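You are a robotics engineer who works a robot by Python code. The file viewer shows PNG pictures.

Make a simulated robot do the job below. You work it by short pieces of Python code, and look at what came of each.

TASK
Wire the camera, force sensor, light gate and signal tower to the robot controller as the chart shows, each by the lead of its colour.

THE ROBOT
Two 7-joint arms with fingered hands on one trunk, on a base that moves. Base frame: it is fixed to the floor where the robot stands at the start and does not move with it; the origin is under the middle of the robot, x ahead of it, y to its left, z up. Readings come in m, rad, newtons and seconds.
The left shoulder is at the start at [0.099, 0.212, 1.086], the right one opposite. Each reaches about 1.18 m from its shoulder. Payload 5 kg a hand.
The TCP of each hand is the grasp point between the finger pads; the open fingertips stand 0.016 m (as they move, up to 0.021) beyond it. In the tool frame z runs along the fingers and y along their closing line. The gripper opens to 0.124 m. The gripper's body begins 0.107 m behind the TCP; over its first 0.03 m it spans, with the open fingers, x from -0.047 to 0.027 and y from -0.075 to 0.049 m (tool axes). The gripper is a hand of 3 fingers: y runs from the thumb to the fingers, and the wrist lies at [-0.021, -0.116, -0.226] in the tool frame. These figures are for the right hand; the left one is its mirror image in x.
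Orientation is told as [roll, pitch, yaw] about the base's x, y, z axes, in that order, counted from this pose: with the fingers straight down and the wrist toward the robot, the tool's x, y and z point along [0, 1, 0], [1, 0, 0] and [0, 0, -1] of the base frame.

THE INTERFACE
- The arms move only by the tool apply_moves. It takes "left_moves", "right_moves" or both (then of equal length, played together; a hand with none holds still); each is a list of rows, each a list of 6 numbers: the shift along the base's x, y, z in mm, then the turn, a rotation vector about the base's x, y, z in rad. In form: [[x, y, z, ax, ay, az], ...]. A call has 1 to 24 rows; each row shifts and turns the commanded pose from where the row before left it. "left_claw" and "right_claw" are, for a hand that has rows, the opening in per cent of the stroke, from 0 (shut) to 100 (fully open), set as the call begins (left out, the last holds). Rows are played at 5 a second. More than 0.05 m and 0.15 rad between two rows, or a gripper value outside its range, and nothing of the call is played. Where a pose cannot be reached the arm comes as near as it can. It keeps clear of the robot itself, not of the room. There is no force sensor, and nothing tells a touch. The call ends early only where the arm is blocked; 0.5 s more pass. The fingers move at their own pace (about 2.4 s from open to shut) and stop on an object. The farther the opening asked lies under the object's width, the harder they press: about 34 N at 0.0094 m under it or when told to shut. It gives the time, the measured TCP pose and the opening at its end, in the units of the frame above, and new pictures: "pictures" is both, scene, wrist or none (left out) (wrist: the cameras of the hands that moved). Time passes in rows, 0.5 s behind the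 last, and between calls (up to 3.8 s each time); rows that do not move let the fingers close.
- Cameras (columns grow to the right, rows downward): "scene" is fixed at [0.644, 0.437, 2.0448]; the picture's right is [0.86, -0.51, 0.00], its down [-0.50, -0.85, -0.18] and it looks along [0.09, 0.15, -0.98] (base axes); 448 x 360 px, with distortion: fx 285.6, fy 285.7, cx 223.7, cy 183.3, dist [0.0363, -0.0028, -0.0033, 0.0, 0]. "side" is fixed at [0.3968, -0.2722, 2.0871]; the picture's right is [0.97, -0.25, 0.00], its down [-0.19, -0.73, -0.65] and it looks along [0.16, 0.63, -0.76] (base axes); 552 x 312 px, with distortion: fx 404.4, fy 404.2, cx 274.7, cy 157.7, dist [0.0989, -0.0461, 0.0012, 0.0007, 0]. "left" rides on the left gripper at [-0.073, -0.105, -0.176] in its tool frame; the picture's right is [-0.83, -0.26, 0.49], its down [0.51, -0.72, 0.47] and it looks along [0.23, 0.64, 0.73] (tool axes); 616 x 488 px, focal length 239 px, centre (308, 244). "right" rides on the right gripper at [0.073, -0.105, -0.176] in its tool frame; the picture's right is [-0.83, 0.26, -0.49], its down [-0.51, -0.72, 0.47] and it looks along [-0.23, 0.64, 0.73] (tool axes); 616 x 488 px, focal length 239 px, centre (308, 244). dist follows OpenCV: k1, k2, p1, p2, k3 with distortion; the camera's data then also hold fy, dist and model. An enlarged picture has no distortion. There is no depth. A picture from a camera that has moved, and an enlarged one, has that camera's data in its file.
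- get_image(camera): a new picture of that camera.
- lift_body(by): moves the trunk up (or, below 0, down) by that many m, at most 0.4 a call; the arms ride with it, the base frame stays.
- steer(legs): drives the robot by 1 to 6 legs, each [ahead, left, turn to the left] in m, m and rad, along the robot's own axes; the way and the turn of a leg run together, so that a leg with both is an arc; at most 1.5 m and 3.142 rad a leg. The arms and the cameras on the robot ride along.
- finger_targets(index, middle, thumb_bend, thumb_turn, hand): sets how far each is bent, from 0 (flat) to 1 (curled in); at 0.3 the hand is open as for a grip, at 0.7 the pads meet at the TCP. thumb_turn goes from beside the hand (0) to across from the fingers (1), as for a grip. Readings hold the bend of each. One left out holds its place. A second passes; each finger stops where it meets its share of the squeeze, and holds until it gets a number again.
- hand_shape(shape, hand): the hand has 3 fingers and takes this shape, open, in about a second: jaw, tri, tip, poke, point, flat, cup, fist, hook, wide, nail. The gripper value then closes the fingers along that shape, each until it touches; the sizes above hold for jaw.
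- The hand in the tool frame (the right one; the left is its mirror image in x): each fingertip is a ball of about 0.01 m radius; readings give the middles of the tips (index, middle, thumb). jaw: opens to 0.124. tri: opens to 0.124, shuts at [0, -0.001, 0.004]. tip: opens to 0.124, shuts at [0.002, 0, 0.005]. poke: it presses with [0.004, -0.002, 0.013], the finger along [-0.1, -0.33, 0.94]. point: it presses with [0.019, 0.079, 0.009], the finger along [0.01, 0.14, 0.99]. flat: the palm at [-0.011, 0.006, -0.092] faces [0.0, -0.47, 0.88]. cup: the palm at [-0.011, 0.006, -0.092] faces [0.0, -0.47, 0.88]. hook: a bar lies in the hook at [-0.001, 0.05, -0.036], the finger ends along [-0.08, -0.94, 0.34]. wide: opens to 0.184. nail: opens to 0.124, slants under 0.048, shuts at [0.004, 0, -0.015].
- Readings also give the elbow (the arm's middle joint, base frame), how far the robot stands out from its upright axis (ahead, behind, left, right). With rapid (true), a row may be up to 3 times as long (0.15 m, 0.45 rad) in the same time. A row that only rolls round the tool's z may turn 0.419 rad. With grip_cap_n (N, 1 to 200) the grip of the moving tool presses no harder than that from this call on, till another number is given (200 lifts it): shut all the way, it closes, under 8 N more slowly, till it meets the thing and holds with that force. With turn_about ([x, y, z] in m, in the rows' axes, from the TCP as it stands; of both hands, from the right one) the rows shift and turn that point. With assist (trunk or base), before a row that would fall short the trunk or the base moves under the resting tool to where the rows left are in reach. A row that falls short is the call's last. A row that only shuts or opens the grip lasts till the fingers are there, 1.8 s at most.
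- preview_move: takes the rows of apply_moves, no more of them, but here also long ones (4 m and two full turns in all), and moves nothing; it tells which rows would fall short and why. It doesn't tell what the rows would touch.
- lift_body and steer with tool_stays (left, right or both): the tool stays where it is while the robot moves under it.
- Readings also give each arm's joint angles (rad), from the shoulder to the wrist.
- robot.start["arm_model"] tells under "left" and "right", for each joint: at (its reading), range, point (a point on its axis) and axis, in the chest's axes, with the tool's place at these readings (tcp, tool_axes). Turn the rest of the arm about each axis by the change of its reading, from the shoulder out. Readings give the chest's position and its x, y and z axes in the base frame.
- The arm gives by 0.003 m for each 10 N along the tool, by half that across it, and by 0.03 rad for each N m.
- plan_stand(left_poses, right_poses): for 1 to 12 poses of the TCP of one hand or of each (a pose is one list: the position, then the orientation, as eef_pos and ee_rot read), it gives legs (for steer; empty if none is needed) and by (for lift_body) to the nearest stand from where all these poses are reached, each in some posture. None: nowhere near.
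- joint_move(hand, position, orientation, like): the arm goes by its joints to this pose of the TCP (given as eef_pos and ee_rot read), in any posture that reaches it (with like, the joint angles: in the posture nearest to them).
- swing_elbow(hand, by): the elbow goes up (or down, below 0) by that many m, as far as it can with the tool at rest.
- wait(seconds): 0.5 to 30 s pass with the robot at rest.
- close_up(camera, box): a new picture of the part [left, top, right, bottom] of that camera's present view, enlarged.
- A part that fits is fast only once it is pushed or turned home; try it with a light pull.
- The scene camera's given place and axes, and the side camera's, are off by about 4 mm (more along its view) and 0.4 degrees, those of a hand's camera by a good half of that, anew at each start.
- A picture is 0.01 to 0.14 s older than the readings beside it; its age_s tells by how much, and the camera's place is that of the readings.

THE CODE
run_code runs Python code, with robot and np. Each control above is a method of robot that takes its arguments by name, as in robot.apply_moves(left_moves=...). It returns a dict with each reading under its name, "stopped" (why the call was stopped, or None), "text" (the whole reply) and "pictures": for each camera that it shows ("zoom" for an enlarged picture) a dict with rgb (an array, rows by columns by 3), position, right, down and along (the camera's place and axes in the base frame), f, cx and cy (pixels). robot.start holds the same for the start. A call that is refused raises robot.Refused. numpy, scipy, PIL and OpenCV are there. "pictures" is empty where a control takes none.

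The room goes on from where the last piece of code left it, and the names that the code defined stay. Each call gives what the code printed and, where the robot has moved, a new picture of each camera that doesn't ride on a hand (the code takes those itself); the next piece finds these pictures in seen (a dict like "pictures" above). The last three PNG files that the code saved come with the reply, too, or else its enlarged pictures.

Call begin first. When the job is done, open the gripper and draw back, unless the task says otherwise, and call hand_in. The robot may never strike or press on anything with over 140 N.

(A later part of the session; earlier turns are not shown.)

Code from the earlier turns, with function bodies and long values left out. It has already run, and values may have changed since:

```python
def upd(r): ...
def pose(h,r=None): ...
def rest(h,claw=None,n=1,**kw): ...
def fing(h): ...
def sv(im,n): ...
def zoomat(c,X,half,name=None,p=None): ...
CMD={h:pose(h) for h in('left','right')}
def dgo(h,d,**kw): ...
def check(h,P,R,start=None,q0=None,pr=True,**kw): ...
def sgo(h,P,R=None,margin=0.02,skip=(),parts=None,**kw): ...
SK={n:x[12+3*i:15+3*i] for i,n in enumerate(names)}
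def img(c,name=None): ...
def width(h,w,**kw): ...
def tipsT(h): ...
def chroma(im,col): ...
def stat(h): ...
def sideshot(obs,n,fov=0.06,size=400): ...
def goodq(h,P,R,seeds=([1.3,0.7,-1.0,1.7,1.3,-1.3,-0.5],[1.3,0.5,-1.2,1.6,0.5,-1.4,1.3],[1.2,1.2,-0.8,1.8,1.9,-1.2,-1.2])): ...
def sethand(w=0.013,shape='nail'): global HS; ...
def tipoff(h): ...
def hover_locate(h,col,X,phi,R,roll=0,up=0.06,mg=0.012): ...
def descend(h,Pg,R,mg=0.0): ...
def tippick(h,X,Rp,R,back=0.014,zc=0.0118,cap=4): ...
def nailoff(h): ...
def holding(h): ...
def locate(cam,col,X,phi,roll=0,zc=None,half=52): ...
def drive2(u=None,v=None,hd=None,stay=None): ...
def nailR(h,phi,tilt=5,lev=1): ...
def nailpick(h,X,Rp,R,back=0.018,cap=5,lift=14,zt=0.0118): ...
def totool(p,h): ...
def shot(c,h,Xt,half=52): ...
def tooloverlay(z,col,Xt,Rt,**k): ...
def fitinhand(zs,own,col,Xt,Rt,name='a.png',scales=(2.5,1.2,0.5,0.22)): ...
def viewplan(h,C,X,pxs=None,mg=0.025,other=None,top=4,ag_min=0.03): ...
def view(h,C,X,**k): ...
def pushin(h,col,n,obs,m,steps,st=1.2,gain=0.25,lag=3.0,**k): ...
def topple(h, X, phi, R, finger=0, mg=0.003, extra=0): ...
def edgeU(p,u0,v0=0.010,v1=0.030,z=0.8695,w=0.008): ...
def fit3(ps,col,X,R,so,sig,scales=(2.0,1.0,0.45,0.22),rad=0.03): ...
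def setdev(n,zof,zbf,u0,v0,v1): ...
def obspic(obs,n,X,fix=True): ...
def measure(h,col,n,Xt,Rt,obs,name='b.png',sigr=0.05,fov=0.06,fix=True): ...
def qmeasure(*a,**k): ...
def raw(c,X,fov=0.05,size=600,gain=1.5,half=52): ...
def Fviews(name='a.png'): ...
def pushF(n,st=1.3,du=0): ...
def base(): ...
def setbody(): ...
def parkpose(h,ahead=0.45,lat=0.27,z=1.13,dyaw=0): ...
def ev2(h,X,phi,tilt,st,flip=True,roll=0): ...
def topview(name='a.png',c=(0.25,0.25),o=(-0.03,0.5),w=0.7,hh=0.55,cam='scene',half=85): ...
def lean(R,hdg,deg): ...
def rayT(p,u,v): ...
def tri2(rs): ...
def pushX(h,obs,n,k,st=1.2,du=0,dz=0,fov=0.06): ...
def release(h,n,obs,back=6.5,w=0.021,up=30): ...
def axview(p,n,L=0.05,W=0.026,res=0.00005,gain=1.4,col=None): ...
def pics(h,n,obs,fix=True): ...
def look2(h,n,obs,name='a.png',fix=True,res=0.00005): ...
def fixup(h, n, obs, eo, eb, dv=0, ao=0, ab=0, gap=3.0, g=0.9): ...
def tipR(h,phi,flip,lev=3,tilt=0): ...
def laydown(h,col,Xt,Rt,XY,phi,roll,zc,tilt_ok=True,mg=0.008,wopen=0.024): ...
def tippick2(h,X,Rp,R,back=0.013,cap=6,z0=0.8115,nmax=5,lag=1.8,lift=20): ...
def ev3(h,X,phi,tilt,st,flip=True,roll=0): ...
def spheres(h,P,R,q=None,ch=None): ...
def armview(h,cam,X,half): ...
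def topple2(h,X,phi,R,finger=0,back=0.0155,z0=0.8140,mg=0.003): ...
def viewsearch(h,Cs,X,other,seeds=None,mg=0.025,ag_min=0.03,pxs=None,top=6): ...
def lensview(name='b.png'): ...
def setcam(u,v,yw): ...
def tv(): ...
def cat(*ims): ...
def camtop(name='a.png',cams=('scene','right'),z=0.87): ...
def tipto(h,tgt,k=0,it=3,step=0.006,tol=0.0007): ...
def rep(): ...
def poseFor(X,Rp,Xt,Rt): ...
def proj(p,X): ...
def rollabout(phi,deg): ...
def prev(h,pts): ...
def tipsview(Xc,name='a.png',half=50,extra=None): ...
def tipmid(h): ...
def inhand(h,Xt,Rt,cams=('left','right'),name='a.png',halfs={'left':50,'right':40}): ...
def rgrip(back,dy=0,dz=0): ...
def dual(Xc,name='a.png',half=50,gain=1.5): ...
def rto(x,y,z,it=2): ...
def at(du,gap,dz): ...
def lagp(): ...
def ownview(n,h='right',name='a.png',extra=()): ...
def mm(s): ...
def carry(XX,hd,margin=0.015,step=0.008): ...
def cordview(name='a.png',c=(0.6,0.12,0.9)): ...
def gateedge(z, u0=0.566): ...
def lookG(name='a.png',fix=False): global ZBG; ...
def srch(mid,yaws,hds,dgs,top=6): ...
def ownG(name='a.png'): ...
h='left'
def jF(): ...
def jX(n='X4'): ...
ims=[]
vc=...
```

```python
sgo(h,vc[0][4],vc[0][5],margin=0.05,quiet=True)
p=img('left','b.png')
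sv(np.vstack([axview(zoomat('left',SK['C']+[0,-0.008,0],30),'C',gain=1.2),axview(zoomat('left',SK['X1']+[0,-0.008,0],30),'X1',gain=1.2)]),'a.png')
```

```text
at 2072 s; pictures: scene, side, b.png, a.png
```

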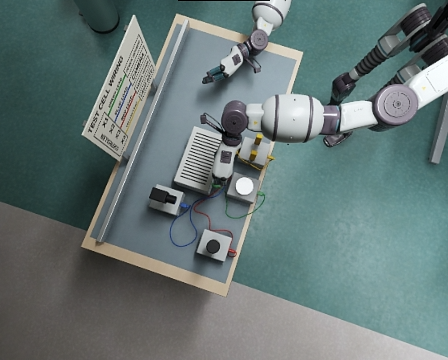

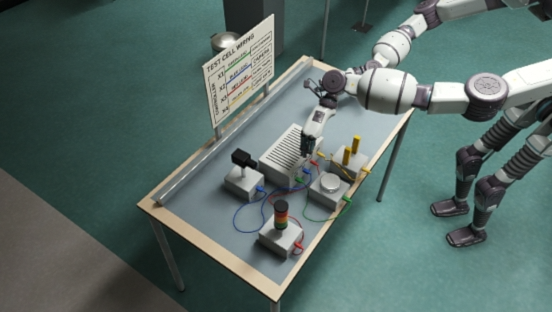

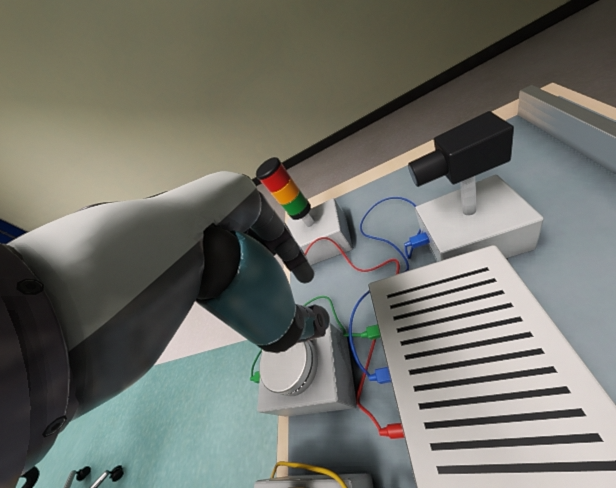

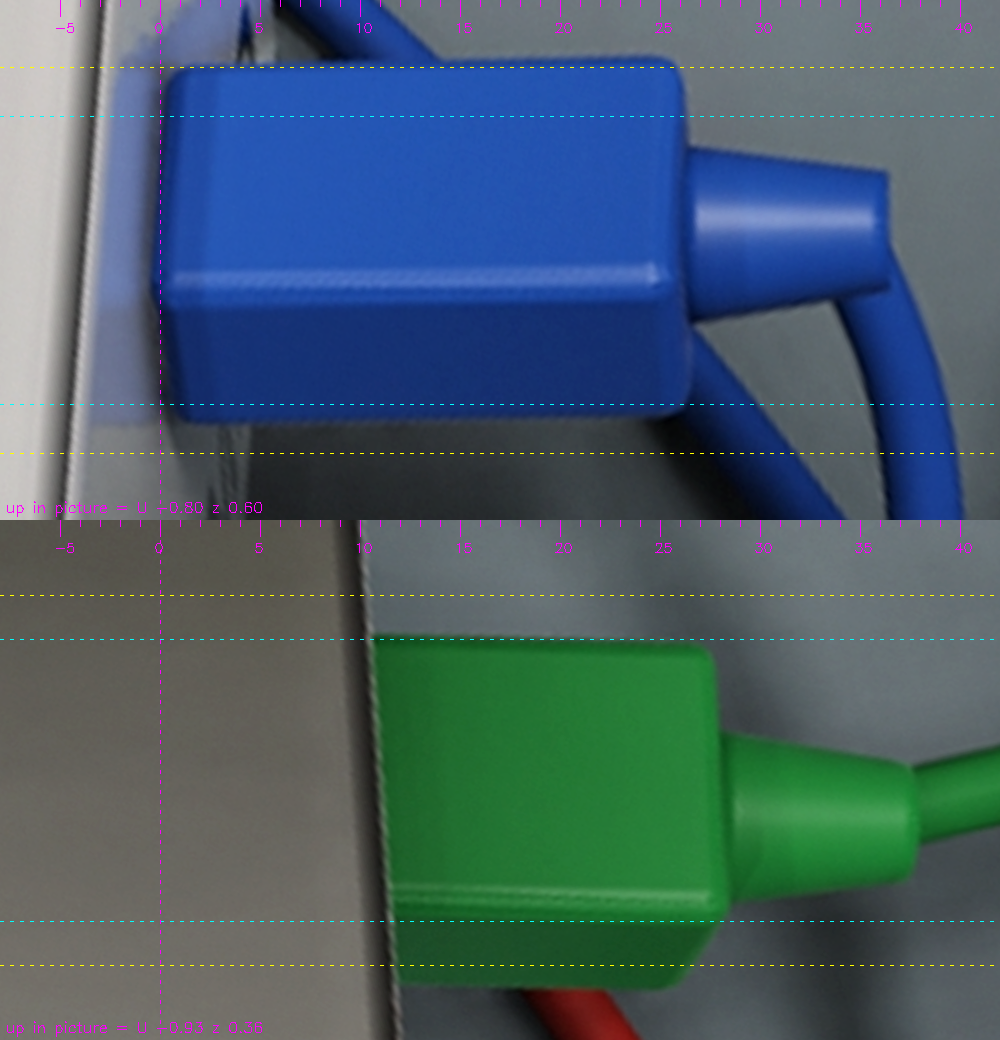

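```python
print(base())
PLp,RLp=parkpose('left',0.50,0.27,1.17);PRp,RRp=parkpose('right',0.50,0.30,1.17)
print(PLp,PRp)
PL1=CMD['left'][0]+[0,0,0.10]
check('left',PL1,CMD['left'][1]);check('left',[0.58,-0.22,1.13],CMD['left'][1],start=(PL1,CMD['left'][1]))
check('left',PLp,RLp,start=(np.array([0.58,-0.22,1.13]),CMD['left'][1]))
PR1=CMD['right'][0]+[0.03,-0.05,0.18]
check('right',PR1,CMD['right'][1]);check('right',PRp,RRp,start=(PR1,CMD['right'][1]))
```

```text
(array([ 1.2586, -0.4255,  0.    ]), np.float64(135.98656358665178))
[ 0.7115 -0.2723  1.17  ] [1.1075 0.1376 1.17  ]
check left (0.1338, 'ctl', 'tips') ikerr 0.0000 arms (0.295, 'fore', 'idx4') q [ 1.77  0.17 -1.42  0.76  0.65 -1.55  1.54]
check left (0.1559, 'post1', 'tips') ikerr 0.0000 arms (0.346, 'fore', 'idx4') q [ 1.72  1.05 -1.43  2.18  0.81 -1.93  1.93]
check left (0.3253, 'post1', 'tips') ikerr 0.0001 arms (0.489, 'cam', 'fore') q [ 1.65  1.36 -1.2   2.49  1.11 -1.43  1.13]
check right (0.1186, 'table', 'cam') ikerr 0.0000 arms (0.208, 'idx2', 'fore') q [ 1.08  0.99 -1.05  2.01 -0.45 -0.77  1.  ]
check right (0.2585, 'chart', 'tips') ikerr 0.0000 arms (0.223, 'idx2', 'fore') q [ 1.32  1.4  -0.86  2.47  1.12 -1.43  1.04]
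at 2072 s; pictures: none, as the robot has not moved
```

```python
sgo('left',PL1,CMD['left'][1],margin=0.05,quiet=True)
sgo('left',[0.58,-0.2,1.15],CMD['left'][1],margin=0.05,quiet=True)
sgo('right',PR1,CMD['right'][1],margin=0.05,quiet=True)
PLp,RLp=parkpose('left',0.56,0.30,1.17);PRp,RRp=parkpose('right',0.56,0.30,1.17)
sgo('left',PLp,RLp,margin=0.05,quiet=True);sgo('right',PRp,RRp,margin=0.05,quiet=True)
for hh_ in ('left','right'):
    upd(robot.hand_shape(shape='jaw',hand=hh_));rest(hh_,100,2,grip_cap_n=200)
upd(robot.wait(seconds=4));fing('left');fing('right');print(pose('left')[0],pose('right')[0])
topview('a.png',c=(0.4,0.2),o=(0.05,0.47),w=0.68,hh=0.55,half=80)
z=zoomat('side',[0.575,0.565,1.11],60,'b.png')
```

```text
jaw 0.1159 [0.31, 0.3, 0.34, 0.97] [[-0.0086, 0.067, 0.0052], [0.0165, 0.0722, 0.0054], [0.0, -0.072, 0.0016]]
jaw 0.117 [0.31, 0.3, 0.33, 0.97] [[0.0085, 0.0705, 0.0043], [-0.0166, 0.0721, 0.0045], [-0.0001, -0.0725, 0.0017]]
[ 0.6453 -0.2514  1.1696] [1.0652 0.1798 1.1691]
at 2093 s; pictures: scene, side, a.png, b.png
```

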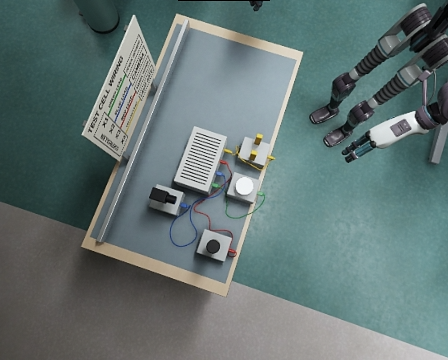

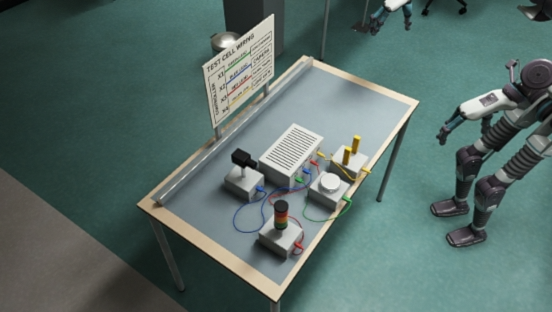

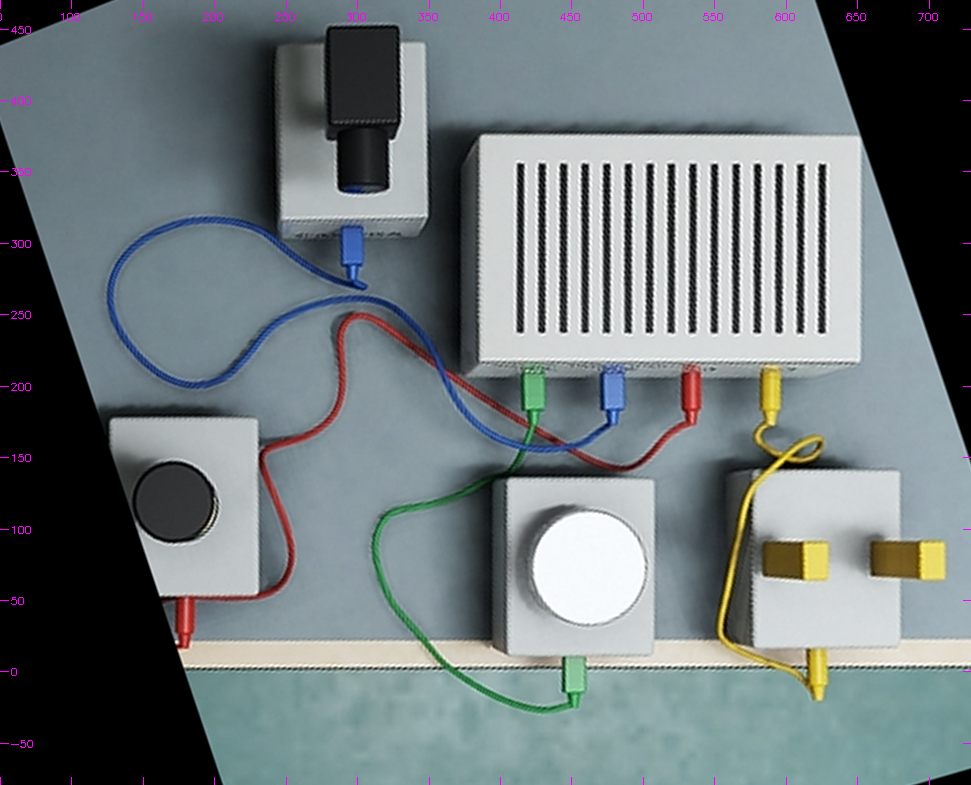

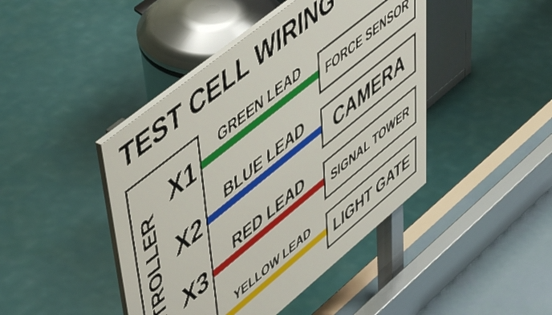

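Request:
hand_in()

```text
Handed in.
```

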